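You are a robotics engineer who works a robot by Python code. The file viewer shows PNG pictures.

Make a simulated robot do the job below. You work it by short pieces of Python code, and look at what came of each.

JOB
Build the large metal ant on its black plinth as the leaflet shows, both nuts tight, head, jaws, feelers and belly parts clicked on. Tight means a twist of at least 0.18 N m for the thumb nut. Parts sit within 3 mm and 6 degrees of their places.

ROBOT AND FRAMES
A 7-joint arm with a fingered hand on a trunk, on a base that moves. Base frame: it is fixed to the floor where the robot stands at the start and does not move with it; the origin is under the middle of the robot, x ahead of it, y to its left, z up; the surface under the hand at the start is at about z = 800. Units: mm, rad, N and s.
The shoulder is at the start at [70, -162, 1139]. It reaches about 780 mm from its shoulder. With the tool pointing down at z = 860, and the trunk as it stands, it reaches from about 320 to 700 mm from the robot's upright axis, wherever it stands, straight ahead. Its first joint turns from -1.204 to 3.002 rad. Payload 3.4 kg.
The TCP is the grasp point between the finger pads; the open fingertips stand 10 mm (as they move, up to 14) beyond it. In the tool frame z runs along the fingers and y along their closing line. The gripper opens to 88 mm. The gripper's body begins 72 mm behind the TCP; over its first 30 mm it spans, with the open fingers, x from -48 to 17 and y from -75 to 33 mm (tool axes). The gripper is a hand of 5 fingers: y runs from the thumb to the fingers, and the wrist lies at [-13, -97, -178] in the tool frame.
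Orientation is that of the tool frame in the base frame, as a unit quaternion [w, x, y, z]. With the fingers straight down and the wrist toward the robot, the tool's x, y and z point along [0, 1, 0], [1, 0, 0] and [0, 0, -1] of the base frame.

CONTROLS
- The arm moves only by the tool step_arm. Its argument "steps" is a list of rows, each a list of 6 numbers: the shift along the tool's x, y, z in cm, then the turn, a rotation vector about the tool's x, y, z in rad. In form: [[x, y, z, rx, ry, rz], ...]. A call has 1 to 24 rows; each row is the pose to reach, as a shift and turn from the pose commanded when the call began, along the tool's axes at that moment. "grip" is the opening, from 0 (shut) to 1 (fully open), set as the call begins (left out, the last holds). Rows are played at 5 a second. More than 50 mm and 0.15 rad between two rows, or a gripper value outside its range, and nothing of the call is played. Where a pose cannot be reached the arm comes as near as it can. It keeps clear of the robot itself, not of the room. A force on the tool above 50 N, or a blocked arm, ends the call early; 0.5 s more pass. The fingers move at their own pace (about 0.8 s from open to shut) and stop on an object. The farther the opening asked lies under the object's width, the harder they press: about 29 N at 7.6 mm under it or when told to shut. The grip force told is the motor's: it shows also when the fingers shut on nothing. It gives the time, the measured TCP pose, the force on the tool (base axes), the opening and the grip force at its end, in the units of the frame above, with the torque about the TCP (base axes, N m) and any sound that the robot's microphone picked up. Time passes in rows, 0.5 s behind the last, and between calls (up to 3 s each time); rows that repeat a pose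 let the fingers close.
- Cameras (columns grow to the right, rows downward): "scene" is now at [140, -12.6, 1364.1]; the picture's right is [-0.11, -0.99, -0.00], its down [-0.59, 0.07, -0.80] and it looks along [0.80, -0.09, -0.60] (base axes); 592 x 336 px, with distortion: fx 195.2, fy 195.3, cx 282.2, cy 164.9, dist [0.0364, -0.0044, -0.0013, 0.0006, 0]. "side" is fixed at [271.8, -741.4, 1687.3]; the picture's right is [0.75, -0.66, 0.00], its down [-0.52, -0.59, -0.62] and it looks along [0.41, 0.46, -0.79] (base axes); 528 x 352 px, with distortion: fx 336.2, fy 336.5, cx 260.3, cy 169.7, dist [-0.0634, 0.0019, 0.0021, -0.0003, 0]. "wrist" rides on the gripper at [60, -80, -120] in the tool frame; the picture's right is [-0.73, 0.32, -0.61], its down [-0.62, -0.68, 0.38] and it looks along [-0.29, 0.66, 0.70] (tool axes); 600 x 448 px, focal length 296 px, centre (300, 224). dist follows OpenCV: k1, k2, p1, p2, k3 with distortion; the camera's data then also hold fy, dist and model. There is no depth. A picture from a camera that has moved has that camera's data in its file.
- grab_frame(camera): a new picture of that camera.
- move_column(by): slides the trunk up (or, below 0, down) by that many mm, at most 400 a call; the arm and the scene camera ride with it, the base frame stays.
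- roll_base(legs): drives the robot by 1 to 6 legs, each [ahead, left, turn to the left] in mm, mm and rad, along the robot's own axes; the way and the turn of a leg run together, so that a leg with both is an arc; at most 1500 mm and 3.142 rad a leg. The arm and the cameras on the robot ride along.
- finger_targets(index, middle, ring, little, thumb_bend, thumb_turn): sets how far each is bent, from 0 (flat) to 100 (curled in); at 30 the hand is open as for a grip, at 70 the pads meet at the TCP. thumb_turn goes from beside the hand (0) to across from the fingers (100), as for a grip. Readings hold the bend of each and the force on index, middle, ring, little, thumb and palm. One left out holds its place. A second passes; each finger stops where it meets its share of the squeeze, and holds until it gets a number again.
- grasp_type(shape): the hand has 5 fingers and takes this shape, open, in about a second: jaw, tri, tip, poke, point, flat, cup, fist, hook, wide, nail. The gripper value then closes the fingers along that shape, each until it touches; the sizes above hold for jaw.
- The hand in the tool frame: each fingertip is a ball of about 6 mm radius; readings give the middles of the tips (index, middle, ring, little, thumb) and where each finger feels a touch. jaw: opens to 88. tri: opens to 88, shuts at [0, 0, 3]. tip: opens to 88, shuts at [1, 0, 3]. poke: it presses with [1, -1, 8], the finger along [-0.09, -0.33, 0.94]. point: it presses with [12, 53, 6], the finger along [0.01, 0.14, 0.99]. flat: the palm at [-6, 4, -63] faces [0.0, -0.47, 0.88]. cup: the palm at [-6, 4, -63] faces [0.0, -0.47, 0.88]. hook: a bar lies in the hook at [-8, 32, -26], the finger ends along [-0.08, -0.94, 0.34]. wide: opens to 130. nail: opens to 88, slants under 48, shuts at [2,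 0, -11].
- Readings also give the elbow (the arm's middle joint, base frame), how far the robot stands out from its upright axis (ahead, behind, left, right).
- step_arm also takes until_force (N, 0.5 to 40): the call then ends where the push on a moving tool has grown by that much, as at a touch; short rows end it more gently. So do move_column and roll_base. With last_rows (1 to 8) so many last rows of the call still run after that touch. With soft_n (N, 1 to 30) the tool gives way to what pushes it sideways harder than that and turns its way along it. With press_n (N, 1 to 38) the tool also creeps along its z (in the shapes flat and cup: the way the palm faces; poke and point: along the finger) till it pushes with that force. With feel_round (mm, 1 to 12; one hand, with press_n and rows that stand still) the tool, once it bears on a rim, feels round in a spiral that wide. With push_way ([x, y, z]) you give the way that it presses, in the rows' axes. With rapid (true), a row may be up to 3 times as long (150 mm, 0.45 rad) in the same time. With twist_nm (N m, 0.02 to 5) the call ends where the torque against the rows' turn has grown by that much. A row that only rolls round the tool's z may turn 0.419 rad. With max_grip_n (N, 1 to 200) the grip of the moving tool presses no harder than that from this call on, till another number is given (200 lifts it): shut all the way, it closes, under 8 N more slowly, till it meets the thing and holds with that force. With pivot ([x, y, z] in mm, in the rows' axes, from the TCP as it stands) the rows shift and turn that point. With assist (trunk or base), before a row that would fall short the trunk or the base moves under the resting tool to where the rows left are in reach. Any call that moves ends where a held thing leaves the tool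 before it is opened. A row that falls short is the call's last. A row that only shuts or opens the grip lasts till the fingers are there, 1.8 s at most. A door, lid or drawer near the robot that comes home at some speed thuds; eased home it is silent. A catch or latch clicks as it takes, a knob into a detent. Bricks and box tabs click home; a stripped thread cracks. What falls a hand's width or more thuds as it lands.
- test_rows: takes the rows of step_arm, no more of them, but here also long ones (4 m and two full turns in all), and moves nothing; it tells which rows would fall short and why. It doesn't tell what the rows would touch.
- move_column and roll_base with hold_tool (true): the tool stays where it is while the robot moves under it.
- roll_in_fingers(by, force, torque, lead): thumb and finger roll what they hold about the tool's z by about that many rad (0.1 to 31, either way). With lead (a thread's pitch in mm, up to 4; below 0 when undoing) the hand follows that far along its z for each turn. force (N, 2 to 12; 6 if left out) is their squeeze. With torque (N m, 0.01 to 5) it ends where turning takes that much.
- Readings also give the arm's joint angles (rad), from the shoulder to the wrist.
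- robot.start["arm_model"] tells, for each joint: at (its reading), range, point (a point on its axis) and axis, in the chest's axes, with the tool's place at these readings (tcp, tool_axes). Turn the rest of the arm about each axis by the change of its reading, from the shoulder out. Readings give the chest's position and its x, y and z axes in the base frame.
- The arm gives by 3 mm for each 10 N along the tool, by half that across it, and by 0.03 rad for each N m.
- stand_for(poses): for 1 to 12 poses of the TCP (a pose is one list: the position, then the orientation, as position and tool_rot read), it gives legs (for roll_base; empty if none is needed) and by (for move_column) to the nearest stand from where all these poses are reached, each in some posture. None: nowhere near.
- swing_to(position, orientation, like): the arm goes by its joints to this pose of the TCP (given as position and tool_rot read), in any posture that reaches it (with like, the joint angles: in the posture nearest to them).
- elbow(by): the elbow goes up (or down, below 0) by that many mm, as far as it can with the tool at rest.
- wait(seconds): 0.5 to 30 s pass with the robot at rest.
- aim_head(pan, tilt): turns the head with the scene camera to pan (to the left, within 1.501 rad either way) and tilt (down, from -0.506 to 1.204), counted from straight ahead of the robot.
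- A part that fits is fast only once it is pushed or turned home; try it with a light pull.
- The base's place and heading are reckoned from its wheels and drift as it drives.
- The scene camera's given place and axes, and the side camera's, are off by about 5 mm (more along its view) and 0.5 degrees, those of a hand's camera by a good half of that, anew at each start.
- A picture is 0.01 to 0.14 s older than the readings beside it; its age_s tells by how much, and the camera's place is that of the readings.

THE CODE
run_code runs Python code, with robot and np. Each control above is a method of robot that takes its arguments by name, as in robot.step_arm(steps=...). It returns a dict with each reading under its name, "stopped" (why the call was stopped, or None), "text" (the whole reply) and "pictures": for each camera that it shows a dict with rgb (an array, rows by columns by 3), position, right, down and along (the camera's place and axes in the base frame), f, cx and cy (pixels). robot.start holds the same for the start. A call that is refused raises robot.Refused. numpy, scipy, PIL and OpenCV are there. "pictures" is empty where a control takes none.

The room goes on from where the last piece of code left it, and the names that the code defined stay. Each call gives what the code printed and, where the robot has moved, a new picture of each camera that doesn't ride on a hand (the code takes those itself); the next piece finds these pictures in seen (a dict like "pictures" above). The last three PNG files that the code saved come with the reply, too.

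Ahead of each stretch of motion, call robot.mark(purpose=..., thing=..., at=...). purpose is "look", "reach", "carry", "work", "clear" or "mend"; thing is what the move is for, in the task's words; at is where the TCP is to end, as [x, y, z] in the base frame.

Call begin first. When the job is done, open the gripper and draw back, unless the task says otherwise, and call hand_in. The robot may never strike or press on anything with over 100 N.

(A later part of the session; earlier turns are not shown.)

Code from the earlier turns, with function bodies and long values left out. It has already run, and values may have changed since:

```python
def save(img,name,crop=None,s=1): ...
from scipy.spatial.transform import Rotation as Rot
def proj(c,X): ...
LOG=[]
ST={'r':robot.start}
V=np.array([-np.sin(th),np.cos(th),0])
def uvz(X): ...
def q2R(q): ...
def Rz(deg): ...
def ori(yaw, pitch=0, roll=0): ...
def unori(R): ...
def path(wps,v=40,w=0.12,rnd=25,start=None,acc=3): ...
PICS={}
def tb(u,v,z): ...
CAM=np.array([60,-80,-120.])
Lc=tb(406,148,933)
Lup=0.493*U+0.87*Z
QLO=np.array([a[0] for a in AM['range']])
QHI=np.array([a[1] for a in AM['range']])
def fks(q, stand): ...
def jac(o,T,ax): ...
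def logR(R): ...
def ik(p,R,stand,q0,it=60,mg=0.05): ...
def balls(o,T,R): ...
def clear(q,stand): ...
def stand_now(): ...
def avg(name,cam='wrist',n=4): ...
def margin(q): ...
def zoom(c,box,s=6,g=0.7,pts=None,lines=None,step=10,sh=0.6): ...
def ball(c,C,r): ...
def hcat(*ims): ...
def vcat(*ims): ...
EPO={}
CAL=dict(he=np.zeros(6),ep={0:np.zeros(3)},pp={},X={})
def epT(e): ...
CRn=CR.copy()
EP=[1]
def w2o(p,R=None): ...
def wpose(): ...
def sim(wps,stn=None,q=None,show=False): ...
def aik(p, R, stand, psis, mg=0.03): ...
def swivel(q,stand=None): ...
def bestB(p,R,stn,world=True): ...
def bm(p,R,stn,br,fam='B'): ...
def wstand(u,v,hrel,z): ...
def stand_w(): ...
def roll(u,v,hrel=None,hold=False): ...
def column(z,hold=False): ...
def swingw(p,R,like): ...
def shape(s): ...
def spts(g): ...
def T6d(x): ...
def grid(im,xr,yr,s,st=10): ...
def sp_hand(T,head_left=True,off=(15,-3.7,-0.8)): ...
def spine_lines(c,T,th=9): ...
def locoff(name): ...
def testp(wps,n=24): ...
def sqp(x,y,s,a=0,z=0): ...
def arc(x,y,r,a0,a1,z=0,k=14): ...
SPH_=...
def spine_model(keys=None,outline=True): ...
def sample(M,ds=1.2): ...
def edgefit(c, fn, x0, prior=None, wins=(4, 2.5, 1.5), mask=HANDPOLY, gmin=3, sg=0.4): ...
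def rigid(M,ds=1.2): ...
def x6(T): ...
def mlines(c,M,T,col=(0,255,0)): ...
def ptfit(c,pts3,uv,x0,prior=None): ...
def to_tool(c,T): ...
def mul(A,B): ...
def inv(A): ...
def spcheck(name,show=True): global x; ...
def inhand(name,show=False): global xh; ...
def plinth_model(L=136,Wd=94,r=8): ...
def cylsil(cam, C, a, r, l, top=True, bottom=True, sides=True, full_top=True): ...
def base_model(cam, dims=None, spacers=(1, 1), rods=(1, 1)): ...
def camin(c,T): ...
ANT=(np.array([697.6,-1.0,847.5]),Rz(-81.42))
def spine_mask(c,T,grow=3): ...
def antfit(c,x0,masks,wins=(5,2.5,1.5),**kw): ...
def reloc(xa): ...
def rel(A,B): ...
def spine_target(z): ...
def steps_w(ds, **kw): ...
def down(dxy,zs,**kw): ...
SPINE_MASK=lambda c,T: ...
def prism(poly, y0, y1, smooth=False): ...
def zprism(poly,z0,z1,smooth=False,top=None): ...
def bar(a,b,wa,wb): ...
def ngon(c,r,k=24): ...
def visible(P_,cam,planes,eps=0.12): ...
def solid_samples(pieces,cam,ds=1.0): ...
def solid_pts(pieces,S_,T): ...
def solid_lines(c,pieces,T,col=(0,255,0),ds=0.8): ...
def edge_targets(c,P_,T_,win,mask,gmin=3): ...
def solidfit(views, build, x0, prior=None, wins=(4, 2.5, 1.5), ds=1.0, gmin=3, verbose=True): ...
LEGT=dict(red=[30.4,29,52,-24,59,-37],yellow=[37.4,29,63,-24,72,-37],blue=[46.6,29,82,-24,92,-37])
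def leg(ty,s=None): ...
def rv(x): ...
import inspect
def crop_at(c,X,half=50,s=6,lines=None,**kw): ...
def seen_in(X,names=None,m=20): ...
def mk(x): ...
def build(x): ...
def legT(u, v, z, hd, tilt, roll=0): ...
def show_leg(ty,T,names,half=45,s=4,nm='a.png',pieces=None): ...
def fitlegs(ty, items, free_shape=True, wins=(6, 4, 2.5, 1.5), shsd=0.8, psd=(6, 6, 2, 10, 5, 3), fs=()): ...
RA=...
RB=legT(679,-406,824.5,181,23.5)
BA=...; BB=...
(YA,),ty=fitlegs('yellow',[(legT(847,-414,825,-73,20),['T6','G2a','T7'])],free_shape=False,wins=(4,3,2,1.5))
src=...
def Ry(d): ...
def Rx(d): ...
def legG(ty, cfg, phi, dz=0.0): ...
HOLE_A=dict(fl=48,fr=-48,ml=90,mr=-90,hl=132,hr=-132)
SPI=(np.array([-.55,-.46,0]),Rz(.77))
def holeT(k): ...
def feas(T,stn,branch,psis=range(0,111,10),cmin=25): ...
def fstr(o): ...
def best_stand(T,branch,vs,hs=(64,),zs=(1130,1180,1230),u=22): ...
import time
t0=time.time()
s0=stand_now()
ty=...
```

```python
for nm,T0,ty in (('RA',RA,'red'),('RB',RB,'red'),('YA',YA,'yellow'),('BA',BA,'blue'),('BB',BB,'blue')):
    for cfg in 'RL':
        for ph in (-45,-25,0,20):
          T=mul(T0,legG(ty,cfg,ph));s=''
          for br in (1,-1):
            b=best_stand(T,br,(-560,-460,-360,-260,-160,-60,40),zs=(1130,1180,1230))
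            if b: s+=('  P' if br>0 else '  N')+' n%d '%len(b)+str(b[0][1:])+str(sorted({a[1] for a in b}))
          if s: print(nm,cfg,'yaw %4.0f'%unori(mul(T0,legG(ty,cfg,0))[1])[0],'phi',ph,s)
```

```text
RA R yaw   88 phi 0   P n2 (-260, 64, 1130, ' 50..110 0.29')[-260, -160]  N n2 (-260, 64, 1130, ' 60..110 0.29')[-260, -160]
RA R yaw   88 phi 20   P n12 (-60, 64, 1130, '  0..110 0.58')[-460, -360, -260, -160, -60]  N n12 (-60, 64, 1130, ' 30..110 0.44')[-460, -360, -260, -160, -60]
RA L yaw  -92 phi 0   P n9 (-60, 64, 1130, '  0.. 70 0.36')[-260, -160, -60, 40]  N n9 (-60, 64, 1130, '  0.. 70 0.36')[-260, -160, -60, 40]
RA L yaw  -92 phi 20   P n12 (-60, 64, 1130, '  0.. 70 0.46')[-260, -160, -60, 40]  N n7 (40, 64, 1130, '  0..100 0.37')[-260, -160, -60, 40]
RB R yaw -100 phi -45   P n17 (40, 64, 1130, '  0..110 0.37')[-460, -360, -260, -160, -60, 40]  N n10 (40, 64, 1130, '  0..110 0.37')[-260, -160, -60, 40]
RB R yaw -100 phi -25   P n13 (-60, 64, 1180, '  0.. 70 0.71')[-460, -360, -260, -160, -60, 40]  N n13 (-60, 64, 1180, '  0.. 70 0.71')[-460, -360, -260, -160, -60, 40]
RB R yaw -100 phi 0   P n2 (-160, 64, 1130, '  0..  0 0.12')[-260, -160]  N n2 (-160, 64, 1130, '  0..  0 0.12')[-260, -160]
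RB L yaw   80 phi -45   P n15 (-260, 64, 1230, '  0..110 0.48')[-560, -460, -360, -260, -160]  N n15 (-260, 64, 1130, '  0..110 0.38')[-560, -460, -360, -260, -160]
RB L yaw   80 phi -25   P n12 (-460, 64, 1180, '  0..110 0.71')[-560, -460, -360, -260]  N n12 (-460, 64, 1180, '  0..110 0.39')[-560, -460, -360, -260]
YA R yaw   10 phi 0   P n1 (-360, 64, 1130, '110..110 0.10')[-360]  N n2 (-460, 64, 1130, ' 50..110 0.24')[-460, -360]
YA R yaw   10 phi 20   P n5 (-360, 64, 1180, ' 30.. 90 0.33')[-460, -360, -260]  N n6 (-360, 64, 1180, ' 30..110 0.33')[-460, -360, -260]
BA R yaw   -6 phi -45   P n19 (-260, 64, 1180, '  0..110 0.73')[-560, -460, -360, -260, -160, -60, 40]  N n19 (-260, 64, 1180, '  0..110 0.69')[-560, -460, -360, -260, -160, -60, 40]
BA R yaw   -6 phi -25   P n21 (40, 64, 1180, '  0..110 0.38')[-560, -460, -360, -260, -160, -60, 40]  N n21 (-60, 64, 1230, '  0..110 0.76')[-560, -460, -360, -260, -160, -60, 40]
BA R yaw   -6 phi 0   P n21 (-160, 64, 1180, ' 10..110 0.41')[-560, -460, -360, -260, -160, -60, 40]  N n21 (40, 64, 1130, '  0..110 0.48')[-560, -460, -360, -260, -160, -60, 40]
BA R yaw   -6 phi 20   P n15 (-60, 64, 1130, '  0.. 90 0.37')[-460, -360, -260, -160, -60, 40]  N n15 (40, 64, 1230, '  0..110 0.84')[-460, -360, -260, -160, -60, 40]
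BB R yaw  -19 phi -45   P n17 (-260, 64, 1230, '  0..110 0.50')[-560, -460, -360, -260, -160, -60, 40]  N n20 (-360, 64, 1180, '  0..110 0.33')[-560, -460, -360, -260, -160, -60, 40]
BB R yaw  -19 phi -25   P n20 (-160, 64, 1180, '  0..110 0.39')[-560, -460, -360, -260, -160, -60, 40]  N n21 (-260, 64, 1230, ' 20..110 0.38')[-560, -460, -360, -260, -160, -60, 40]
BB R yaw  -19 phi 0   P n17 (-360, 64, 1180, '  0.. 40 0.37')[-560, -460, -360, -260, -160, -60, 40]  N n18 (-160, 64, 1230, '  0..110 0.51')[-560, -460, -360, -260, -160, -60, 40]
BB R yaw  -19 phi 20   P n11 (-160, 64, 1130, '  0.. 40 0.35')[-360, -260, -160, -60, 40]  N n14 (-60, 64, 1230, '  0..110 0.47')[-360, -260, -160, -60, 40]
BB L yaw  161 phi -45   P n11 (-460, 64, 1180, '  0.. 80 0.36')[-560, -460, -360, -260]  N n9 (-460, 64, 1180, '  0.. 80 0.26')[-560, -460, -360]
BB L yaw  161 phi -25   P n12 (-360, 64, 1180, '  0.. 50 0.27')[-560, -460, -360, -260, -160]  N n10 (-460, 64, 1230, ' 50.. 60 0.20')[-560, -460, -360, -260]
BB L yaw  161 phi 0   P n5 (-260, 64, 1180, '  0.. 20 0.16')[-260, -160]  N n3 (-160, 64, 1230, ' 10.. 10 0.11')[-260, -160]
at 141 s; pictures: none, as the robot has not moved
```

```python
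for v in (-58,-20,20,60):
  for z in (1150,1190,1231):
    stn=wstand(22,v,64.4,z)
    print(v,z,' | '.join('%d: '%ph+fstr(feas(mul(RB,legG('red','R',ph)),stn,1))+' > '+fstr(feas(mul(holeT('fr'),legG('red','R',ph)),stn,1)) for ph in (-20,-14,-8)))
```

```text
-58 1150 -20:   0.. 60 0.62 >      --      | -14:   0.. 50 0.45 >      --      | -8:   0..  0 0.16 >      --     
-58 1190 -20:   0.. 70 0.54 >      --      | -14:   0.. 70 0.32 >      --      | -8:      --      >      --     
-58 1231 -20:   0.. 90 0.35 >      --      | -14:      --      >      --      | -8:      --      >      --     
-20 1150 -20:   0.. 80 0.41 >      --      | -14:  60.. 70 0.12 >      --      | -8:      --      >      --     
-20 1190 -20:  60..100 0.18 >      --      | -14:      --      >      --      | -8:      --      >      --     
-20 1231 -20:      --      >      --      | -14:      --      >      --      | -8:      --      >      --     
20 1150 -20:      --      >      --      | -14:      --      >      --      | -8:      --      >      --     
20 1190 -20:      --      >      --      | -14:      --      >      --      | -8:      --      >      --     
20 1231 -20:      --      >      --      | -14:      --      >      --      | -8:      --      >      --     
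60 1150 -20:      --      >      --      | -14:      --      >      --      | -8:      --      >      --     
60 1190 -20:      --      >      --      | -14:      --      >      --      | -8:      --      >      --     
60 1231 -20:      --      >      --      | -14:      --      >      --      | -8:      --      >      --
at 141 s; pictures: none, as the robot has not moved
```

```python
def table(T,stn,br=1,psis=range(0,111,15)):
    p,R=w2o(*T)
    return ' '.join('%d:(%d,%.2f)'%(ps,clear(q,stn),margin(q)) for ps,q in aik(p,R,stn,psis) if q[5]*br>0 and q[2]<-0.0) 
for ph in (-14,-7,0,8):
  for v in (-58,20,100,180):
    for z in (1190,1231,1280):
        stn=wstand(22,v,64.4,z);T=mul(holeT('fr'),legG('red','R',ph))
        print(ph,v,z,fstr(feas(T,stn,1)),table(T,stn))
```

```text
-14 -58 1190      --      0:(11,0.10) 15:(12,0.25) 30:(13,0.32) 75:(1,0.13)
-14 -58 1231      --      15:(14,0.07) 60:(12,0.31) 75:(4,0.18) 90:(-12,0.07)
-14 -58 1280      --      45:(14,0.07) 60:(12,0.32) 75:(4,0.23) 90:(-9,0.13)
-14 20 1190      --      0:(13,0.13) 15:(13,0.29) 30:(12,0.38) 45:(10,0.40) 60:(4,0.35) 75:(-8,0.22)
-14 20 1231      --      0:(15,0.10) 15:(15,0.23) 30:(14,0.29) 45:(11,0.31) 60:(7,0.29)
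-14 20 1280      --      60:(9,0.20) 75:(-2,0.15)
-14 100 1190      --      15:(12,0.07) 30:(9,0.21) 45:(6,0.30) 60:(-4,0.32) 75:(-17,0.32) 90:(-40,0.23) 105:(-49,0.11)
-14 100 1231      --      30:(11,0.13) 45:(7,0.20) 60:(-1,0.23) 75:(-14,0.15) 90:(-33,0.11) 105:(-42,0.13)
-14 100 1280      --      30:(12,0.05) 45:(8,0.10)
-14 180 1190      --      30:(5,0.09) 45:(0,0.25) 60:(-13,0.33) 75:(-27,0.36) 90:(-39,0.26) 105:(-38,0.16)
-14 180 1231      --      45:(2,0.14) 60:(-9,0.23) 75:(-24,0.26) 90:(-37,0.25) 105:(-42,0.13)
-14 180 1280      --      45:(3,0.03) 60:(-6,0.04) 75:(-19,0.06) 90:(-33,0.13) 105:(-45,0.11)
-7 -58 1190      --      0:(20,0.07) 15:(22,0.22) 30:(23,0.26) 75:(11,0.06)
-7 -58 1231      --      15:(23,0.05) 60:(22,0.25) 75:(14,0.11)
-7 -58 1280      --      45:(24,0.07) 60:(22,0.30) 75:(15,0.18) 90:(0,0.08)
-7 20 1190      --      0:(22,0.22) 15:(23,0.39) 30:(22,0.56) 45:(21,0.44) 60:(15,0.28) 75:(2,0.13)
-7 20 1231  10.. 20 0.27 0:(24,0.12) 15:(25,0.23) 30:(24,0.35) 45:(22,0.45) 60:(17,0.31)
-7 20 1280      --      60:(19,0.34) 75:(9,0.24)
-7 100 1190      --      0:(23,0.13) 15:(22,0.33) 30:(20,0.42) 45:(17,0.45) 60:(7,0.39) 75:(-8,0.24) 90:(-30,0.11)
-7 100 1231   0.. 10 0.10 0:(25,0.10) 15:(24,0.25) 30:(22,0.33) 45:(18,0.36) 60:(10,0.34) 75:(-2,0.13) 90:(-25,0.07) 105:(-47,0.08)
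-7 100 1280  10.. 20 0.22 15:(25,0.19) 30:(23,0.25) 45:(19,0.27)
-7 180 1190      --      15:(20,0.14) 30:(16,0.31) 45:(10,0.40) 60:(-2,0.42) 75:(-15,0.39) 90:(-34,0.26) 105:(-42,0.13)
-7 180 1231      --      15:(21,0.07) 30:(18,0.22) 45:(13,0.30) 60:(1,0.32) 75:(-12,0.28) 90:(-27,0.27) 105:(-36,0.19)
-7 180 1280      --      30:(19,0.13) 45:(15,0.14) 60:(4,0.04) 75:(-8,0.04) 90:(-21,0.09) 105:(-32,0.12)
0 -58 1190  10.. 50 0.20 0:(29,0.05) 15:(31,0.18) 30:(32,0.20) 60:(28,0.05)
0 -58 1231  60.. 70 0.18 60:(30,0.18) 75:(22,0.03)
0 -58 1280  50.. 70 0.25 45:(33,0.10) 60:(31,0.24) 75:(23,0.11)
0 20 1190   0.. 50 0.49 0:(31,0.19) 15:(32,0.36) 30:(32,0.49) 45:(31,0.37) 60:(24,0.20)
0 20 1231   0.. 50 0.29 0:(33,0.09) 15:(34,0.18) 30:(33,0.25) 75:(15,0.09)
0 20 1280  50.. 60 0.28 60:(29,0.28) 75:(19,0.16) 90:(1,0.05)
0 100 1190   0.. 40 0.60 0:(32,0.33) 15:(32,0.48) 30:(30,0.60) 45:(27,0.45) 60:(17,0.29) 75:(0,0.14)
0 100 1231   0.. 50 0.52 0:(34,0.25) 15:(34,0.46) 30:(32,0.52) 45:(29,0.47) 60:(20,0.32) 75:(5,0.07)
0 100 1280  20.. 40 0.43 15:(35,0.12) 30:(33,0.29) 45:(30,0.41)
0 180 1190   0.. 30 0.49 0:(32,0.19) 15:(30,0.40) 30:(27,0.49) 45:(19,0.51) 60:(8,0.42) 75:(-9,0.27) 90:(-31,0.14)
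0 180 1231   0.. 40 0.42 0:(34,0.14) 15:(32,0.32) 30:(29,0.40) 45:(23,0.42) 60:(11,0.38) 75:(-3,0.26) 90:(-24,0.20) 105:(-45,0.10)
0 180 1280   0.. 40 0.32 0:(35,0.12) 15:(33,0.25) 30:(30,0.32) 45:(26,0.18) 90:(-15,0.05) 105:(-33,0.09)
8 -58 1190  10.. 40 0.12 15:(40,0.11) 60:(36,0.06)
8 -58 1231  60.. 60 0.10 60:(37,0.10)
8 -58 1280  50.. 60 0.27 45:(42,0.15) 60:(38,0.17) 75:(30,0.03)
8 20 1190   0.. 60 0.37 0:(41,0.16) 15:(42,0.29) 30:(42,0.37) 45:(40,0.28)
8 20 1231  10.. 60 0.14 0:(42,0.04) 15:(43,0.11) 30:(44,0.14) 60:(36,0.14)
8 20 1280  50.. 70 0.28 45:(43,0.07) 60:(37,0.20) 75:(27,0.06)
8 100 1190   0.. 60 0.54 0:(42,0.30) 15:(42,0.46) 30:(41,0.54) 45:(36,0.35) 60:(27,0.18)
8 100 1231   0.. 60 0.54 0:(44,0.18) 15:(44,0.34) 30:(43,0.54) 45:(39,0.37) 60:(30,0.21)
8 100 1280  50.. 70 0.36 30:(44,0.07) 60:(32,0.26)
8 180 1190   0.. 50 0.63 0:(42,0.44) 15:(41,0.55) 30:(37,0.63) 45:(29,0.46) 60:(18,0.29) 75:(-2,0.14)
8 180 1231   0.. 50 0.58 0:(44,0.40) 15:(42,0.57) 30:(40,0.57) 45:(32,0.47) 60:(22,0.32) 75:(3,0.19) 90:(-17,0.07)
8 180 1280   0.. 40 0.51 0:(45,0.10) 15:(44,0.38) 30:(41,0.50) 45:(35,0.20) 105:(-29,0.04)
at 141 s; pictures: none, as the robot has not moved
```

```python
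c=avg('D4','side',4);q=np.array(ST['r']['joint angles']);st=stand_now()
Re,te=epT(CAL['ep'][EP[0]]);o,T,R,_=fks(q,st);B=balls(o,T,R)
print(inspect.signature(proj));
L=[proj(c,ball(c,Re@b[:3]+te,b[3])) for b in B[[8,11,14,15,17,18,19,21]]]
L=[np.array(l) for l in L];print(L[0].shape)
L.append((np.array(proj(c,np.array([Lc+V*a+Lup*b for a,b in ((-212,-152),(212,-152),(212,152),(-212,152),(-212,-152))]))),(255,0,0)))
save(zoom(c,(60,0,400,260),3.5,lines=L,step=20),'a.png');save(zoom(c,(0,0,528,352),2.2,step=50),'b.png')
c=avg('S4','scene',3);save(zoom(c,(0,0,592,336),2,step=50),'c.png')
```

```text
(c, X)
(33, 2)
at 141 s; pictures: a.png, b.png, c.png
```

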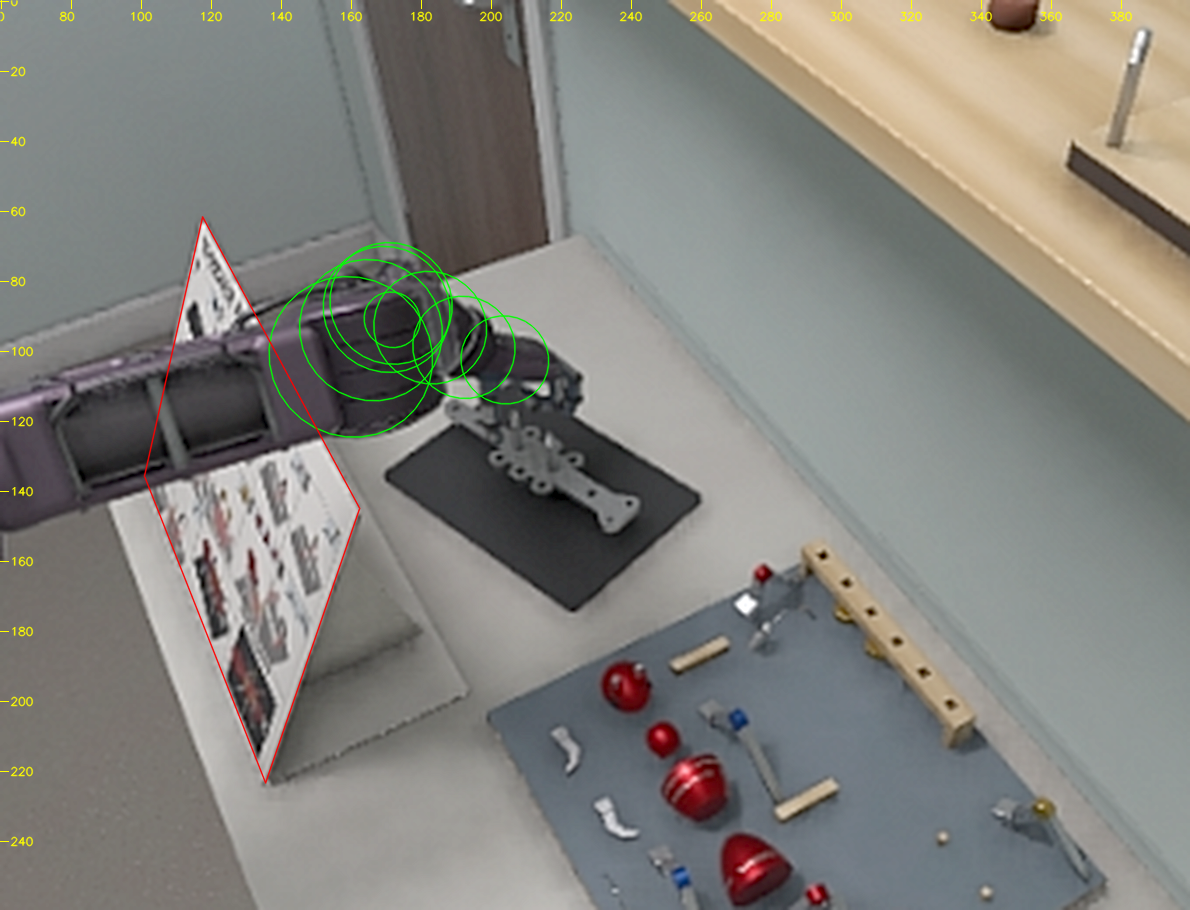

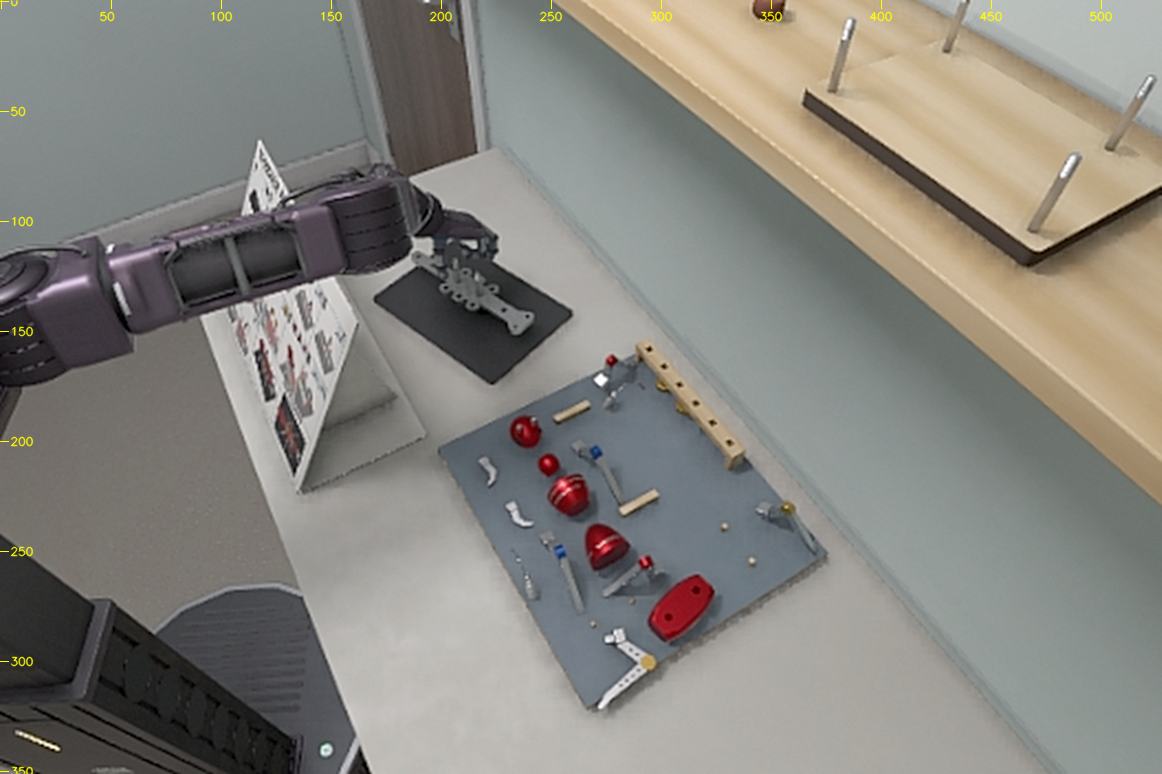

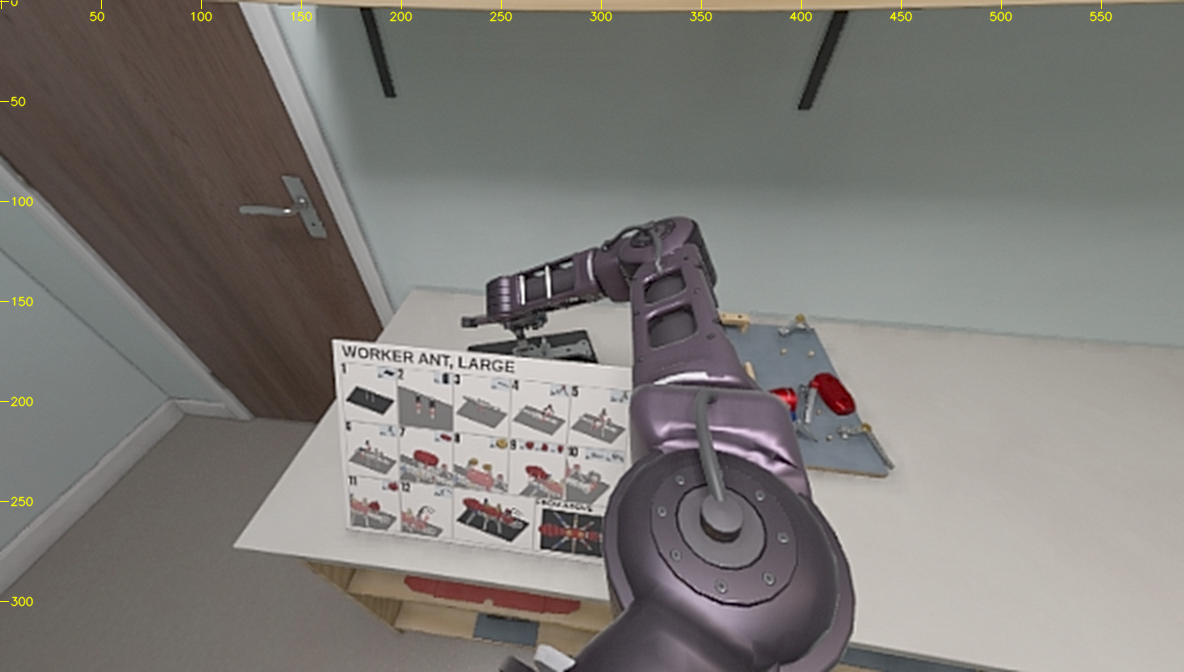

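```python
for ph in (-14,-10,-6,0):
  T=mul(RB,legG('red','R',ph))
  for z in (1100,1150,1190,1231):
    print(ph,z,' | '.join('%d: '%v+fstr(feas(T,wstand(22,v,64.4,z),1,psis=range(-20,111,10))) for v in (-260,-200,-150,-100,-58)))
print()
for ph in (-14,-10,-6,0):
  T=mul(holeT('fl'),legG('red','R',ph))
  for z in (1130,1180,1231):
    print(ph,z,' | '.join('%d: '%v+fstr(feas(T,wstand(22,v,64.4,z),1))+'/'+fstr(feas(T,wstand(22,v,64.4,z),-1)) for v in (-100,-58,0,60)))
```

```text
-14 1100 -260: -20.. 30 0.40 | -200: -20.. 30 0.50 | -150: -20.. 40 0.53 | -100: -20.. 40 0.56 | -58: -20.. 40 0.52
-14 1150 -260: -20.. 30 0.37 | -200: -20.. 40 0.48 | -150: -20.. 40 0.50 | -100: -20.. 50 0.55 | -58: -20.. 50 0.45
-14 1190 -260: -20.. 40 0.29 | -200: -20.. 40 0.42 | -150: -20.. 50 0.46 | -100: -20.. 50 0.50 | -58:   0.. 70 0.32
-14 1231 -260:      --      | -200:  20.. 50 0.27 | -150:  20.. 20 0.38 | -100:  10.. 60 0.39 | -58:      --     
-10 1100 -260: -20.. 20 0.37 | -200: -20.. 30 0.46 | -150: -20.. 30 0.47 | -100: -20.. 30 0.45 | -58: -20.. 40 0.39
-10 1150 -260: -20.. 30 0.31 | -200: -20.. 30 0.39 | -150: -20.. 30 0.40 | -100: -20.. 40 0.43 | -58: -20.. 50 0.28
-10 1190 -260:   0.. 30 0.22 | -200: -20.. 30 0.34 | -150: -20.. 40 0.35 | -100:   0.. 20 0.34 | -58:      --     
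-10 1231 -260:      --      | -200:  40.. 40 0.12 | -150:  20.. 50 0.29 | -100: -10.. 60 0.18 | -58:      --     
-6 1100 -260: -20.. 10 0.31 | -200: -20.. 20 0.36 | -150: -20.. 20 0.36 | -100: -20.. 20 0.32 | -58: -20.. 20 0.20
-6 1150 -260: -20.. 20 0.22 | -200: -20.. 20 0.29 | -150: -20.. 30 0.29 | -100: -20.. 30 0.27 | -58:      --     
-6 1190 -260:  20.. 20 0.09 | -200:  10.. 30 0.17 | -150:  10.. 30 0.19 | -100:  10.. 40 0.19 | -58:      --     
-6 1231 -260:      --      | -200:  30.. 30 0.12 | -150:  10.. 40 0.24 | -100:      --      | -58:      --     
0 1100 -260: -20..-10 0.16 | -200: -20..  0 0.19 | -150: -20..  0 0.17 | -100: -20..-20 0.09 | -58:      --     
0 1150 -260:      --      | -200:   0..  0 0.09 | -150:      --      | -100:      --      | -58:      --     
0 1190 -260:      --      | -200:      --      | -150:      --      | -100:      --      | -58:      --     
0 1231 -260:      --      | -200:      --      | -150:      --      | -100:      --      | -58:      --     

-14 1130 -100:      --     /     --      | -58:      --     /     --      | 0:      --     /     --      | 60:      --     /     --     
-14 1180 -100:      --     /     --      | -58:      --     /     --      | 0:      --     /     --      | 60:      --     /     --     
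-14 1231 -100:      --     /     --      | -58:      --     /     --      | 0:      --     /     --      | 60:      --     /     --     
-10 1130 -100:      --     /     --      | -58:      --     /     --      | 0:      --     /     --      | 60:      --     /     --     
-10 1180 -100:      --     /     --      | -58:      --     /     --      | 0:      --     /     --      | 60:      --     /     --     
-10 1231 -100:      --     /     --      | -58:      --     /     --      | 0:      --     /     --      | 60:      --     /     --     
-6 1130 -100:      --     /     --      | -58:      --     /     --      | 0:   0.. 40 0.21/  0.. 20 0.14 | 60:   0.. 40 0.47/  0.. 20 0.26
-6 1180 -100:  40.. 50 0.26/     --      | -58:  50.. 60 0.37/ 60.. 60 0.20 | 0:  50.. 50 0.32/     --      | 60:  50.. 50 0.38/     --     
-6 1231 -100:      --     /     --      | -58:      --     /     --      | 0:  30.. 60 0.18/ 60.. 60 0.13 | 60:  20.. 50 0.10/ 20.. 20 0.10
0 1130 -100:  60.. 90 0.59/ 60.. 90 0.59 | -58:   0.. 70 0.51/  0.. 70 0.51 | 0:   0.. 60 0.51/  0.. 60 0.32 | 60:   0.. 50 0.66/  0.. 20 0.35
0 1180 -100:  50.. 90 0.49/ 50.. 90 0.49 | -58:  50.. 80 0.57/ 50.. 80 0.57 | 0:  60.. 70 0.62/ 60.. 70 0.52 | 60:  10.. 60 0.60/ 10.. 60 0.25
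0 1231 -100:  40.. 80 0.30/ 60.. 80 0.30 | -58:  40.. 80 0.41/ 60.. 80 0.41 | 0:  40.. 80 0.47/ 60.. 80 0.47 | 60:  40.. 70 0.44/ 60.. 70 0.42
at 141 s; pictures: none, as the robot has not moved
```

```python
def lift(T,dz): return (T[0]+np.array([0,0,dz]),T[1])
for ph in (-10,):
  for z in (1150,1170,1190):
    stn=stand_now();stn[3]=z
    for nm,T in (('pick',mul(RB,legG('red','R',ph))),('place',mul(holeT('fr'),legG('red','R',ph)))):
        for dz in (0,40): print(z,nm,dz,table(lift(T,dz),stn))
Tp=mul(RB,legG('red','R',-10));Tq=mul(holeT('fr'),legG('red','R',-10));print(uvz(Tp[0]),unori(Tp[1]),uvz(Tq[0]),unori(Tq[1]))
p,R=wpose()
wps=[(p+[0,0,45],R),(tb(690,-60,950),ori(-45,0,0)),(tb(680,-300,930),ori(-88,0,-10)),lift(Tp,30),Tp]
q=sim(wps);print(swivel(q))
stn=stand_now();stn[3]=1165
```

```text
1150 pick 0 0:(94,0.29) 15:(104,0.27) 30:(111,0.19) 45:(116,0.11) 60:(119,0.03)
1150 pick 40 0:(112,0.32) 15:(121,0.25) 30:(128,0.16) 45:(133,0.07)
1150 place 0 0:(14,0.04) 15:(16,0.21) 30:(17,0.39) 45:(17,0.40) 75:(4,0.05)
1150 place 40 15:(28,0.15) 30:(27,0.33) 45:(27,0.39) 60:(27,0.19)
1170 pick 0 
1170 pick 40 0:(116,0.33) 15:(124,0.26) 30:(130,0.18) 45:(134,0.09)
1170 place 0 0:(15,0.06) 15:(17,0.24) 30:(18,0.38) 45:(18,0.40) 75:(5,0.07)
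1170 place 40 15:(28,0.18) 30:(27,0.36) 45:(27,0.39) 60:(27,0.20)
1190 pick 0 0:(90,0.04) 15:(94,0.04) 30:(97,0.04) 45:(99,0.04)
1190 pick 40 0:(118,0.29) 15:(126,0.27) 30:(132,0.19) 45:(135,0.11) 60:(136,0.03)
1190 place 0 0:(16,0.08) 15:(18,0.23) 30:(19,0.29) 75:(7,0.09)
1190 place 40 0:(28,0.04) 15:(28,0.21) 30:(27,0.39) 45:(27,0.40) 75:(27,0.05)
[ 665.25 -406.24  866.41] [-99.7  -0.  -13.5] [660.92  67.28 880.45] [-38.65  -0.    10.  ]
sim ok False clear min 50 end 98 margin -0.21 elbow z max 1225 q end [ 0.08  1.25 -2.51  0.09  0.16  1.16 -1.89] rows 19
130.51367915703625
at 141 s; pictures: none, as the robot has not moved
```

```python
print([k for k in ST])
for n,c in PICS.items():
    r=c.get('r')
    if r and n in EPO:
        q=np.array(r['joint angles']);print(n,r['time_s'],q,'psi',round(swivel(q)),unori(q2R(r['tool_rot'])).round(),np.round(r['position']),np.round(r['robot x, y, heading'],1),r['chest position'][2])
```

```text
['r']
T3 18.3 [-0.95  1.8   0.41  1.69  0.87 -0.9   1.63] psi 61 [-25.   0.  -0.] [ 622. -275.  940.] [ -2.  -23.1   0.5] 1226.9
T4 24.0 [ 0.07  2.08 -1.32  1.85  0.48 -0.47  2.48] psi 18 [-26.   0.  -0.] [ 618. -282.  940.] [  7.2 -54.5   0.9] 1230.4
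T5 27.9 [ 1.65  1.9  -2.36  1.17 -0.44  0.58  1.75] psi 54 [50. -0.  0.] [ 643. -259.  871.] [  7.2 -54.5   0.9] 1229.9
G1 31.2 [ 2.28  2.1  -2.48  1.04 -1.09  0.79  1.97] psi 85 [50.  0. -0.] [ 645. -264.  838.] [  7.2 -54.5   0.9] 1232.8
G1b 33.0 [ 1.92  2.1  -2.1   1.27 -1.14  0.85  2.18] psi 85 [50.  0. -0.] [ 644. -265.  924.] [  7.2 -54.5   0.9] 1232.8
P1 37.7 [ 1.7   1.41 -2.23  1.24 -0.78  0.49  2.36] psi 63 [61.  3.  3.] [700.  20. 932.] [  7.2 -54.5   0.9] 1227.6
P2 38.9 [ 1.71  1.42 -2.25  1.28 -0.84  0.43  2.39] psi 63 [61.  4.  0.] [700.  18. 926.] [  7.2 -54.5   0.9] 1227.6
P3 41.2 [ 1.61  1.39 -2.21  1.24 -0.72  0.39  2.28] psi 60 [62.  4.  0.] [701.  17. 909.] [  7.2 -54.5   0.9] 1227.6
P4 43.8 [ 1.28  1.31 -2.02  1.11 -0.39  0.35  1.96] psi 54 [61.  4.  0.] [700.  15. 858.] [  7.2 -54.5   0.9] 1227.6
P5 47.8 [ 1.7   1.42 -2.23  1.28 -0.84  0.43  2.39] psi 63 [61.  4.  0.] [700.  17. 925.] [  7.2 -54.5   0.9] 1227.6
T6 51.4 [ 1.77  2.3  -2.03  1.29  1.   -0.74  0.9 ] psi 79 [-36.   0.  -0.] [ 608. -472.  916.] [  7.2 -54.5   0.9] 1230.1
G2a 53.3 [ 2.04  2.23 -2.34  1.03  0.99 -0.58  0.85] psi 77 [-36.  -0.  -0.] [ 614. -475.  835.] [  7.2 -54.5   0.9] 1230.1
G2b 55.3 [ 2.04  2.23 -2.34  1.03  0.99 -0.58  0.85] psi 77 [-36.  -0.  -0.] [ 614. -475.  835.] [  7.2 -54.5   0.9] 1230.1
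P6 60.4 [ 1.68  1.55 -2.13  1.5   1.21 -0.54  0.61] psi 69 [31.  0. -0.] [701. -31. 929.] [  7.2 -54.5   0.9] 1230.7
P7 61.6 [ 1.65  1.53 -2.14  1.46  1.3  -0.48  0.55] psi 67 [31. -0.  2.] [703. -30. 919.] [  7.2 -54.5   0.9] 1230.7
P8 65.8 [ 1.4   1.38 -2.17  1.3   1.24 -0.22  0.73] psi 52 [31. -0.  2.] [705. -28. 847.] [  7.2 -54.5   0.9] 1227.4
P9 68.9 [ 1.58  1.55 -2.03  1.48  1.29 -0.52  0.55] psi 69 [31. -0.  2.] [701. -30. 925.] [  7.2 -54.5   0.9] 1227.4
T7 71.9 [ 1.58  1.55 -2.03  1.48  1.29 -0.51  0.54] psi 69 [32.  0.  2.] [ 621. -451.  924.] [ -72.  -475.6    0.9] 1227.0
T8 78.1 [ 1.4   1.13 -1.87  0.93 -2.04  0.85 -1.94] psi 68 [-8. -0. -3.] [ 711. -431.  872.] [ -72.  -475.7    0.9] 1183.8
G3 81.2 [ 1.27  1.05 -1.86  0.78 -1.99  0.74 -1.95] psi 62 [-8.  0. -3.] [ 713. -433.  827.] [ -72.  -475.7    0.9] 1183.8
G3b 83.6 [ 1.26  1.04 -1.86  0.77 -1.98  0.74 -1.96] psi 62 [-8.  0. -3.] [ 714. -432.  828.] [ -72.  -475.7    0.9] 1183.8
G3c 86.4 [ 1.32  1.09 -1.86  0.85 -2.01  0.78 -1.96] psi 65 [-7.  0. -3.] [ 712. -432.  845.] [ -72.  -475.7    0.9] 1183.8
G3d 94.5 [ 0.75  1.79 -1.64  1.65 -1.7   1.3  -0.3 ] psi 44 [-113.    0.   -0.] [ 457. -728.  832.] [ -72.  -475.7    0.9] 1179.5
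G3e 96.6 [ 0.73  1.74 -1.67  1.6  -1.7   1.25 -0.29] psi 41 [-113.    0.   -0.] [ 457. -728.  811.] [ -72.  -475.7    0.9] 1179.5
G4 104.4 [ 0.82  2.03 -2.12  1.57 -2.7  -0.67 -2.41] psi 19 [68.  0. -0.] [ 432. -709.  842.] [ -72.  -475.7    0.9] 1179.6
G4b 107.0 [ 0.67  1.87 -2.15  1.44 -2.47 -0.79 -2.54] psi 7 [68. -0.  3.] [ 433. -711.  810.] [ -72.  -475.7    0.9] 1179.2
G4c 109.9 [ 0.69  1.85 -2.19  1.42 -2.44 -0.83 -2.57] psi 6 [68.  1.  2.] [ 433. -713.  810.] [ -72.  -475.7    0.9] 1180.1
G4d 112.2 [ 0.67  1.89 -2.14  1.46 -2.47 -0.82 -2.54] psi 7 [68.  1.  3.] [ 433. -710.  821.] [ -72.  -475.7    0.9] 1179.2
G5 114.3 [ 0.71  1.94 -2.12  1.57 -2.34 -0.62 -2.58] psi 12 [59.  1. -0.] [ 445. -700.  821.] [ -72.  -475.7    0.9] 1179.2
G5b 116.1 [ 0.74  1.9  -2.16  1.54 -2.31 -0.64 -2.6 ] psi 11 [59.  0. -0.] [ 446. -703.  809.] [ -72.1 -475.7    0.9] 1179.6
G5c 117.8 [ 0.74  1.9  -2.15  1.54 -2.31 -0.63 -2.6 ] psi 11 [59.  0. -0.] [ 446. -701.  810.] [ -72.  -475.7    0.9] 1179.6
G5d 120.0 [ 0.73  1.9  -2.15  1.54 -2.31 -0.62 -2.59] psi 11 [59.  0. -0.] [ 446. -700.  810.] [ -72.  -475.7    0.9] 1179.7
G5e 121.5 [ 0.7   1.93 -2.1   1.58 -2.34 -0.61 -2.57] psi 12 [59. -0.  0.] [ 444. -701.  817.] [ -72.  -475.7    0.9] 1178.4
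G5f 122.9 [ 0.64  1.98 -2.03  1.61 -2.38 -0.61 -2.53] psi 13 [59. -0.  0.] [ 444. -702.  835.] [ -72.  -475.7    0.9] 1178.4
G5g 124.9 [ 0.64  1.98 -2.03  1.61 -2.38 -0.61 -2.53] psi 13 [59. -0.  0.] [ 444. -702.  835.] [ -72.  -475.7    0.9] 1178.4
G5h 126.1 [ 0.64  1.99 -2.03  1.62 -2.39 -0.6  -2.53] psi 13 [59. -0.  0.] [ 444. -701.  885.] [ -72.  -475.7    0.9] 1228.6
G5i 131.6 [ 1.51  1.32 -1.95  1.54 -2.31  1.14 -1.58] psi 71 [-6.  1. -6.] [ 619. -417.  928.] [ -72.  -475.7    0.9] 1230.7
P10 134.3 [ 1.51  1.32 -1.95  1.54 -2.31  1.14 -1.58] psi 71 [-7.  1. -6.] [702. -14. 927.] [ 10.1 -61.8   0.9] 1230.7
P11 136.3 [ 1.46  1.23 -1.96  1.45 -2.3   1.1  -1.57] psi 68 [-6.  0. -7.] [703.   1. 902.] [ 10.1 -61.8   0.9] 1231.6
P12 139.2 [ 1.42  1.22 -1.96  1.43 -2.31  1.07 -1.54] psi 67 [-6.  0. -7.] [702.  -0. 890.] [ 10.  -61.8   0.9] 1231.0
P13 140.7 [ 1.42  1.22 -1.96  1.43 -2.31  1.07 -1.54] psi 67 [-6.  0. -7.] [704.  -1. 890.] [ 10.1 -61.8   0.9] 1231.0
at 141 s; pictures: none, as the robot has not moved
```

```python
def stand_of(r): x,y,h=r['robot x, y, heading'];return np.array([x,y,np.degrees(h),r['chest position'][2]])
def ikw(p,R,stand,q0,W,it=20):
    q=np.array(q0,float)
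    for k in range(it):
        o,T,Rt,ax=fks(q,stand);e=np.r_[(p-T)/300,logR(R@Rt.T)]
        if np.abs(e).max()<5e-4: return q,True
        J=jac(o,T,ax);Jw=J*W;dq=Jw.T@np.linalg.solve(Jw@J.T+1e-4*np.eye(6),e);dq*=min(1,0.3/np.abs(dq).max());q=q+dq
    return q,False
segs=[]
for (t0,a),(t1,b) in zip(LOG[:-1],LOG[1:]):
    if 'joint angles' not in a or 'joint angles' not in b: continue
    qa=np.array(a['joint angles']);qb=np.array(b['joint angles']);sa,sb=stand_of(a),stand_of(b)
    if np.abs(qa-qb).max()<.12 or np.abs(sa-sb)[:3].max()>3 or abs(sa[3]-sb[3])>12: continue
    segs.append((b['time_s'],b['time_s']-a['time_s'],qa,qb,sa))
def predict(qa,qb,sa,W,n=16):
    _,p0,R0_,_=fks(qa,sa);_,p1,R1_,_=fks(qb,sa);rv_=Rot.from_matrix(R0_.T@R1_).as_rotvec();q=qa
    for t in np.arange(1,n+1)/n: q,ok=ikw(p0+(p1-p0)*t,R0_@Rot.from_rotvec(rv_*t).as_matrix(),sa,q,W)
    return q
for t,dt,qa,qb,sa in segs:
    q=predict(qa,qb,sa,np.ones(7));print(t,round(dt,1),'psi %d -> %d pred %d'%(swivel(qa),swivel(qb),swivel(q)),qb,(q-qb).round(2))
```

```text
4.4 3.1 psi 51 -> 57 pred 30 [-0.58  2.48  1.06  2.36  1.48 -0.84  0.91] [ 0.34  0.27 -0.42  0.    0.07  0.46  0.04]
7.5 3.1 psi 57 -> 70 pred 71 [-0.66  2.06  0.65  1.83  1.35 -1.04  1.08] [-0.02 -0.01  0.03  0.   -0.01 -0.02 -0.  ]
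9.7 2.2 psi 70 -> 53 pred 52 [-1.15  2.47  0.74  1.44  1.29 -0.85  1.39] [ 0.01  0.01 -0.02  0.    0.01  0.01  0.  ]
19.6 1.3 psi 61 -> 32 pred 60 [-0.81  2.14 -0.08  1.69  0.89 -0.59  2.  ] [-0.14 -0.33  0.49  0.   -0.02 -0.31 -0.37]
27.9 3.9 psi 17 -> 54 pred 55 [ 1.65  1.9  -2.36  1.17 -0.44  0.58  1.75] [ 0.02  0.01 -0.    0.   -0.04  0.01  0.02]
29.3 1.4 psi 54 -> 84 pred 53 [ 2.28  2.1  -2.49  1.05 -1.09  0.79  1.98] [-0.33 -0.22 -0.19  0.    0.74 -0.2  -0.35]
33.0 1.8 psi 84 -> 84 pred 85 [ 1.92  2.1  -2.1   1.27 -1.14  0.85  2.18] [ 0.01  0.    0.    0.   -0.01  0.    0.  ]
35.8 2.8 psi 84 -> 62 pred 58 [ 1.7   1.4  -2.23  1.24 -0.78  0.49  2.36] [ 0.16 -0.03 -0.22 -0.    0.13 -0.03 -0.08]
41.2 2.3 psi 62 -> 59 pred 59 [ 1.61  1.39 -2.21  1.24 -0.72  0.39  2.28] [ 0. -0. -0.  0.  0. -0. -0.]
43.8 2.6 psi 59 -> 53 pred 53 [ 1.28  1.31 -2.02  1.11 -0.39  0.35  1.96] [ 0. -0. -0.  0.  0. -0. -0.]
47.8 1.7 psi 53 -> 62 pred 62 [ 1.7   1.42 -2.23  1.28 -0.84  0.43  2.39] [ 0.01 -0.   -0.02  0.    0.01 -0.   -0.  ]
51.4 3.6 psi 62 -> 78 pred 84 [ 1.77  2.3  -2.03  1.29  1.   -0.74  0.9 ] [ 0.07  0.02  0.03  0.   -3.18  1.53  3.1 ]
53.3 1.9 psi 78 -> 76 pred 77 [ 2.04  2.23 -2.34  1.03  0.99 -0.58  0.85] [ 0.  0.  0.  0. -0. -0. -0.]
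60.4 5.1 psi 76 -> 69 pred 68 [ 1.68  1.55 -2.13  1.5   1.21 -0.54  0.61] [ 0.29 -0.01 -0.3   0.    0.    0.01  0.01]
65.8 4.2 psi 66 -> 51 pred 50 [ 1.4   1.38 -2.17  1.3   1.24 -0.22  0.73] [ 0.05 -0.01 -0.06  0.   -0.    0.01  0.02]
68.9 1.7 psi 51 -> 69 pred 69 [ 1.58  1.55 -2.03  1.48  1.29 -0.52  0.55] [ 0.03 -0.   -0.03  0.    0.    0.    0.  ]
76.9 4.1 psi 69 -> 66 pred 62 [ 1.42  1.13 -1.91  0.93 -2.02  0.85 -1.94] [ 0.06 -0.01 -0.13  0.    3.19 -1.66  3.16]
81.2 3.1 psi 67 -> 62 pred 62 [ 1.27  1.05 -1.86  0.78 -1.99  0.74 -1.95] [ 0.   -0.   -0.01  0.    0.   -0.    0.  ]
91.0 4.6 psi 64 -> 71 pred 63 [ 1.5   2.29 -1.96  1.99 -2.44  0.99 -1.64] [-0.17 -0.04  0.03  0.   -0.01 -0.08  0.13]
94.5 3.5 psi 71 -> 43 pred 76 [ 0.75  1.79 -1.64  1.65 -1.7   1.3  -0.3 ] [ 1.19  0.19 -0.71  0.   -0.36  0.43 -0.13]
101.3 3.3 psi 40 -> 35 pred 24 [ 0.91  2.16 -1.98  2.15 -2.86  0.79 -0.86] [-0.28 -0.05  0.12  0.   -0.11 -0.04  0.26]
104.4 3.1 psi 35 -> 19 pred 57 [ 0.82  2.03 -2.12  1.57 -2.7  -0.67 -2.41] [ 0.66  0.24 -0.05 -0.   -1.07 -0.05  0.8 ]
107.0 2.6 psi 19 -> 6 pred 14 [ 0.67  1.87 -2.15  1.44 -2.47 -0.79 -2.54] [ 0.22  0.05 -0.1   0.   -0.18  0.05  0.12]
114.3 1.2 psi 7 -> 12 pred 12 [ 0.71  1.94 -2.12  1.57 -2.34 -0.62 -2.58] [ 0.01  0.   -0.    0.   -0.01  0.    0.  ]
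131.6 5.5 psi 13 -> 71 pred 68 [ 1.51  1.32 -1.95  1.54 -2.31  1.14 -1.58] [ 0.09 -0.01 -0.11  0.    0.02 -0.02  0.02]
at 141 s; pictures: none, as the robot has not moved
```

```python
src=r'''
class Plan:
    def __init__(s,q=None,stn=None):
        s.q=np.array(ST['r']['joint angles']) if q is None else np.array(q);s.stn=stand_now() if stn is None else np.array(stn,float)
    def pose(s):
        o,T,R,_=fks(s.q,s.stn);Re,te=epT(CAL['ep'][EP[0]]);return Re@T+te,Re@R
    def rep(s,l,o=None):
        p,R=s.pose();print('%-8s'%l,'' if o is None else ('ok ' if o[:,0].all() else 'FAIL ')+'clr %3.0f mg %.2f |q6| %.2f'%(o[:,1].min(),o[:,2].min(),o[:,3].min()),s.q,'psi',round(swivel(s.q)),'clr',round(clear(s.q,s.stn)),uvz(p).round(),unori(R).round())
    def go(s,wps,l='go',mg=0.1,quiet=False):
        o,T,R,_=fks(s.q,s.stn);pl=path([w2o(w[0],w[1]) for w in wps],start=(T,R),v=20,w=0.07,acc=5);out=[]
        for p,R in pl:
            q,ok=ik(p,R,s.stn,s.q,mg=mg)
            if not ok: q,ok=ik(p,R,s.stn,s.q,mg=0.02)
            s.q=q;out.append((ok,clear(q,s.stn),margin(q),abs(q[5])))
        s.o=np.array(out,float)
        if not quiet: s.rep(l,s.o)
        return s
    def stand(s,v=None,z=None,u=22,h=None,hold=False,l='stand'):
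        new=s.stn.copy()
        if v is not None: new[:2]=wstand(u,v,64,0)[:2]
        if h is not None: new[2]=wstand(u,0,h,0)[2]
        if z is not None: new[3]=z
        o,T,R,_=fks(s.q,s.stn);old=s.stn;out=[]
        for t in np.linspace(0,1,13)[1:]:
            s.stn=old+(new-old)*t;ok=True
            if hold: s.q,ok=ik(T,R,s.stn,s.q,mg=0.1)
            out.append((ok,clear(s.q,s.stn),margin(s.q),abs(s.q[5])))
        s.rep(l,np.array(out,float));return s
    def elbow(s,psi):
        o,T,R,_=fks(s.q,s.stn);z0=o[3][2];p0=swivel(s.q);out=[]
        for ps in np.linspace(p0,psi,12)[1:]:
            c=aik(T,R,s.stn,[ps]);ok=bool(c)
            if c:
                q=min(c,key=lambda a:np.abs(a[1]-s.q).max())[1];ok=np.abs(q-s.q).max()<.7
                if ok: s.q=q
            out.append((ok,clear(s.q,s.stn),margin(s.q),abs(s.q[5])))
        s.rep('elb%+d'%(fks(s.q,s.stn)[0][3][2]-z0),np.array(out,float));return s
    def copy(s): return Plan(s.q,s.stn)
def lift(T,dz): return (T[0]+np.array([0,0,dz]),T[1])
'''
open('lib24.py','w').write(src);exec(src)
ph=-7
Tp=mul(RB,legG('red','R',ph));Tq=mul(holeT('fr'),legG('red','R',ph));p,R=wpose()
P=Plan().go([(p+[0,0,50],R),(tb(690,20,965),ori(-25,0,0)),(tb(680,-200,975),ori(-65,0,-5))]).stand(-150).stand(z=1180).go([lift(Tp,45)]).go([Tp]).go([lift(Tp,75),(tb(670,-250,960),ori(-70,0,0))]).stand(20).go([lift(Tq,35)]).go([Tq])
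```

```text
go       ok clr  43 mg 0.10 |q6| 1.07 [ 1.01  1.92 -1.54  1.6  -2.03  1.31 -1.22] psi 61 clr 127 [ 680. -200.  975.] [-65.   0.  -5.]
stand    ok clr 130 mg 0.10 |q6| 1.31 [ 1.01  1.92 -1.54  1.6  -2.03  1.31 -1.22] psi 61 clr 176 [ 680. -291.  975.] [-65.   0.  -5.]
stand    ok clr 161 mg 0.10 |q6| 1.31 [ 1.01  1.92 -1.54  1.6  -2.03  1.31 -1.22] psi 61 clr 161 [ 680. -291.  924.] [-65.   0.  -5.]
go       ok clr 163 mg 0.10 |q6| 1.31 [ 0.24  1.77 -1.3   0.93 -1.3   1.31 -1.38] psi 29 clr 195 [ 665. -406.  911.] [-100.   -0.  -16.]
go       ok clr 176 mg 0.10 |q6| 1.27 [ 0.23  1.64 -1.32  0.82 -1.31  1.27 -1.38] psi 29 clr 176 [ 665. -406.  866.] [-100.    0.  -16.]
go       ok clr 135 mg 0.10 |q6| 1.10 [ 0.2   2.07 -1.01  1.72 -1.76  1.1  -0.92] psi 39 clr 135 [ 670. -250.  960.] [-70.  -0.   0.]
stand    ok clr  93 mg 0.32 |q6| 1.10 [ 0.2   2.07 -1.01  1.72 -1.76  1.1  -0.92] psi 39 clr 93 [670. -80. 960.] [-70.  -0.   0.]
go       ok clr  31 mg 0.32 |q6| 1.08 [ 0.13  1.85 -0.75  1.89 -2.23  1.09 -0.9 ] psi 54 clr 31 [661.  67. 915.] [-39.   0.   7.]
go       ok clr  17 mg 0.32 |q6| 1.09 [ 0.1   1.75 -0.76  1.85 -2.31  1.09 -0.87] psi 55 clr 17 [661.  67. 880.] [-39.  -0.   7.]
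at 141 s; pictures: none, as the robot has not moved
```

```python
src=r'''
def simcam(T):
    he=CAL['he'];M=T[1]@CRn@Rot.from_rotvec(he[3:]).as_matrix()
    return dict(position=T[0]+T[1]@(CAM+he[:3]),right=M[:,0],down=M[:,1],along=M[:,2],M=M,f=296.3,cx=300.,cy=224.,tp=T[0],tR=T[1])
def toff(T,d): return (T[0]+T[1]@np.array(d,float),T[1])
'''
open('lib25.py','w').write(src);exec(src)
bg=PICS['G5g'];ims=[]
for d_ in ([0,0,0],[0,0,-40],[-25,0,-40],[-35,-20,-45]):
    c=simcam(toff(Tp,d_));c['rgb']=bg['rgb'];ims.append(zoom(c,(130,150,430,448),2,lines=solid_lines(c,leg('red'),RB),step=50))
save(vcat(hcat(*ims[:2]),hcat(*ims[2:])),'a.png')
P0=Plan().go([(p+[0,0,50],R),(tb(690,20,965),ori(-25,0,0)),(tb(680,-200,975),ori(-65,0,-5))],quiet=True).stand(-150).stand(z=1185).go([lift(Tp,45),Tp]).go([lift(Tp,75),(tb(670,-250,960),ori(-70,0,0))])
for v in (-58,-20,10): P0.copy().stand(v).go([lift(Tq,35),Tq])
```

```text
stand    ok clr 130 mg 0.10 |q6| 1.31 [ 1.01  1.92 -1.54  1.6  -2.03  1.31 -1.22] psi 61 clr 176 [ 680. -291.  975.] [-65.   0.  -5.]
stand    ok clr 162 mg 0.10 |q6| 1.31 [ 1.01  1.92 -1.54  1.6  -2.03  1.31 -1.22] psi 61 clr 162 [ 680. -291.  929.] [-65.   0.  -5.]
go       ok clr 164 mg 0.10 |q6| 1.28 [ 0.42  1.63 -1.48  0.81 -1.34  1.28 -1.38] psi 30 clr 177 [ 665. -406.  866.] [-100.    0.  -16.]
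go       ok clr 135 mg 0.10 |q6| 1.11 [ 0.22  2.05 -1.02  1.72 -1.78  1.11 -0.92] psi 40 clr 135 [ 670. -250.  960.] [-70.  -0.   0.]
stand    ok clr  97 mg 0.30 |q6| 1.11 [ 0.22  2.05 -1.02  1.72 -1.78  1.11 -0.92] psi 40 clr 97 [ 670. -158.  960.] [-70.  -0.   0.]
go       ok clr  22 mg 0.10 |q6| 1.11 [-0.9   1.88  0.22  1.73 -2.19  1.11 -0.77] psi 52 clr 22 [661.  67. 880.] [-39.  -0.   7.]
stand    ok clr  93 mg 0.30 |q6| 1.11 [ 0.22  2.05 -1.02  1.72 -1.78  1.11 -0.92] psi 40 clr 93 [ 670. -120.  960.] [-70.  -0.   0.]
go       ok clr  12 mg 0.12 |q6| 1.11 [ 0.11  1.57 -0.57  1.79 -2.36  1.29 -0.99] psi 71 clr 12 [661.  67. 880.] [-39.  -0.   7.]
stand    ok clr  93 mg 0.30 |q6| 1.11 [ 0.22  2.05 -1.02  1.72 -1.78  1.11 -0.92] psi 40 clr 93 [670. -90. 960.] [-70.  -0.   0.]
go       ok clr  16 mg 0.27 |q6| 1.10 [ 0.12  1.7  -0.74  1.83 -2.33  1.14 -0.9 ] psi 59 clr 16 [661.  67. 880.] [-39.  -0.   7.]
at 141 s; pictures: a.png
```

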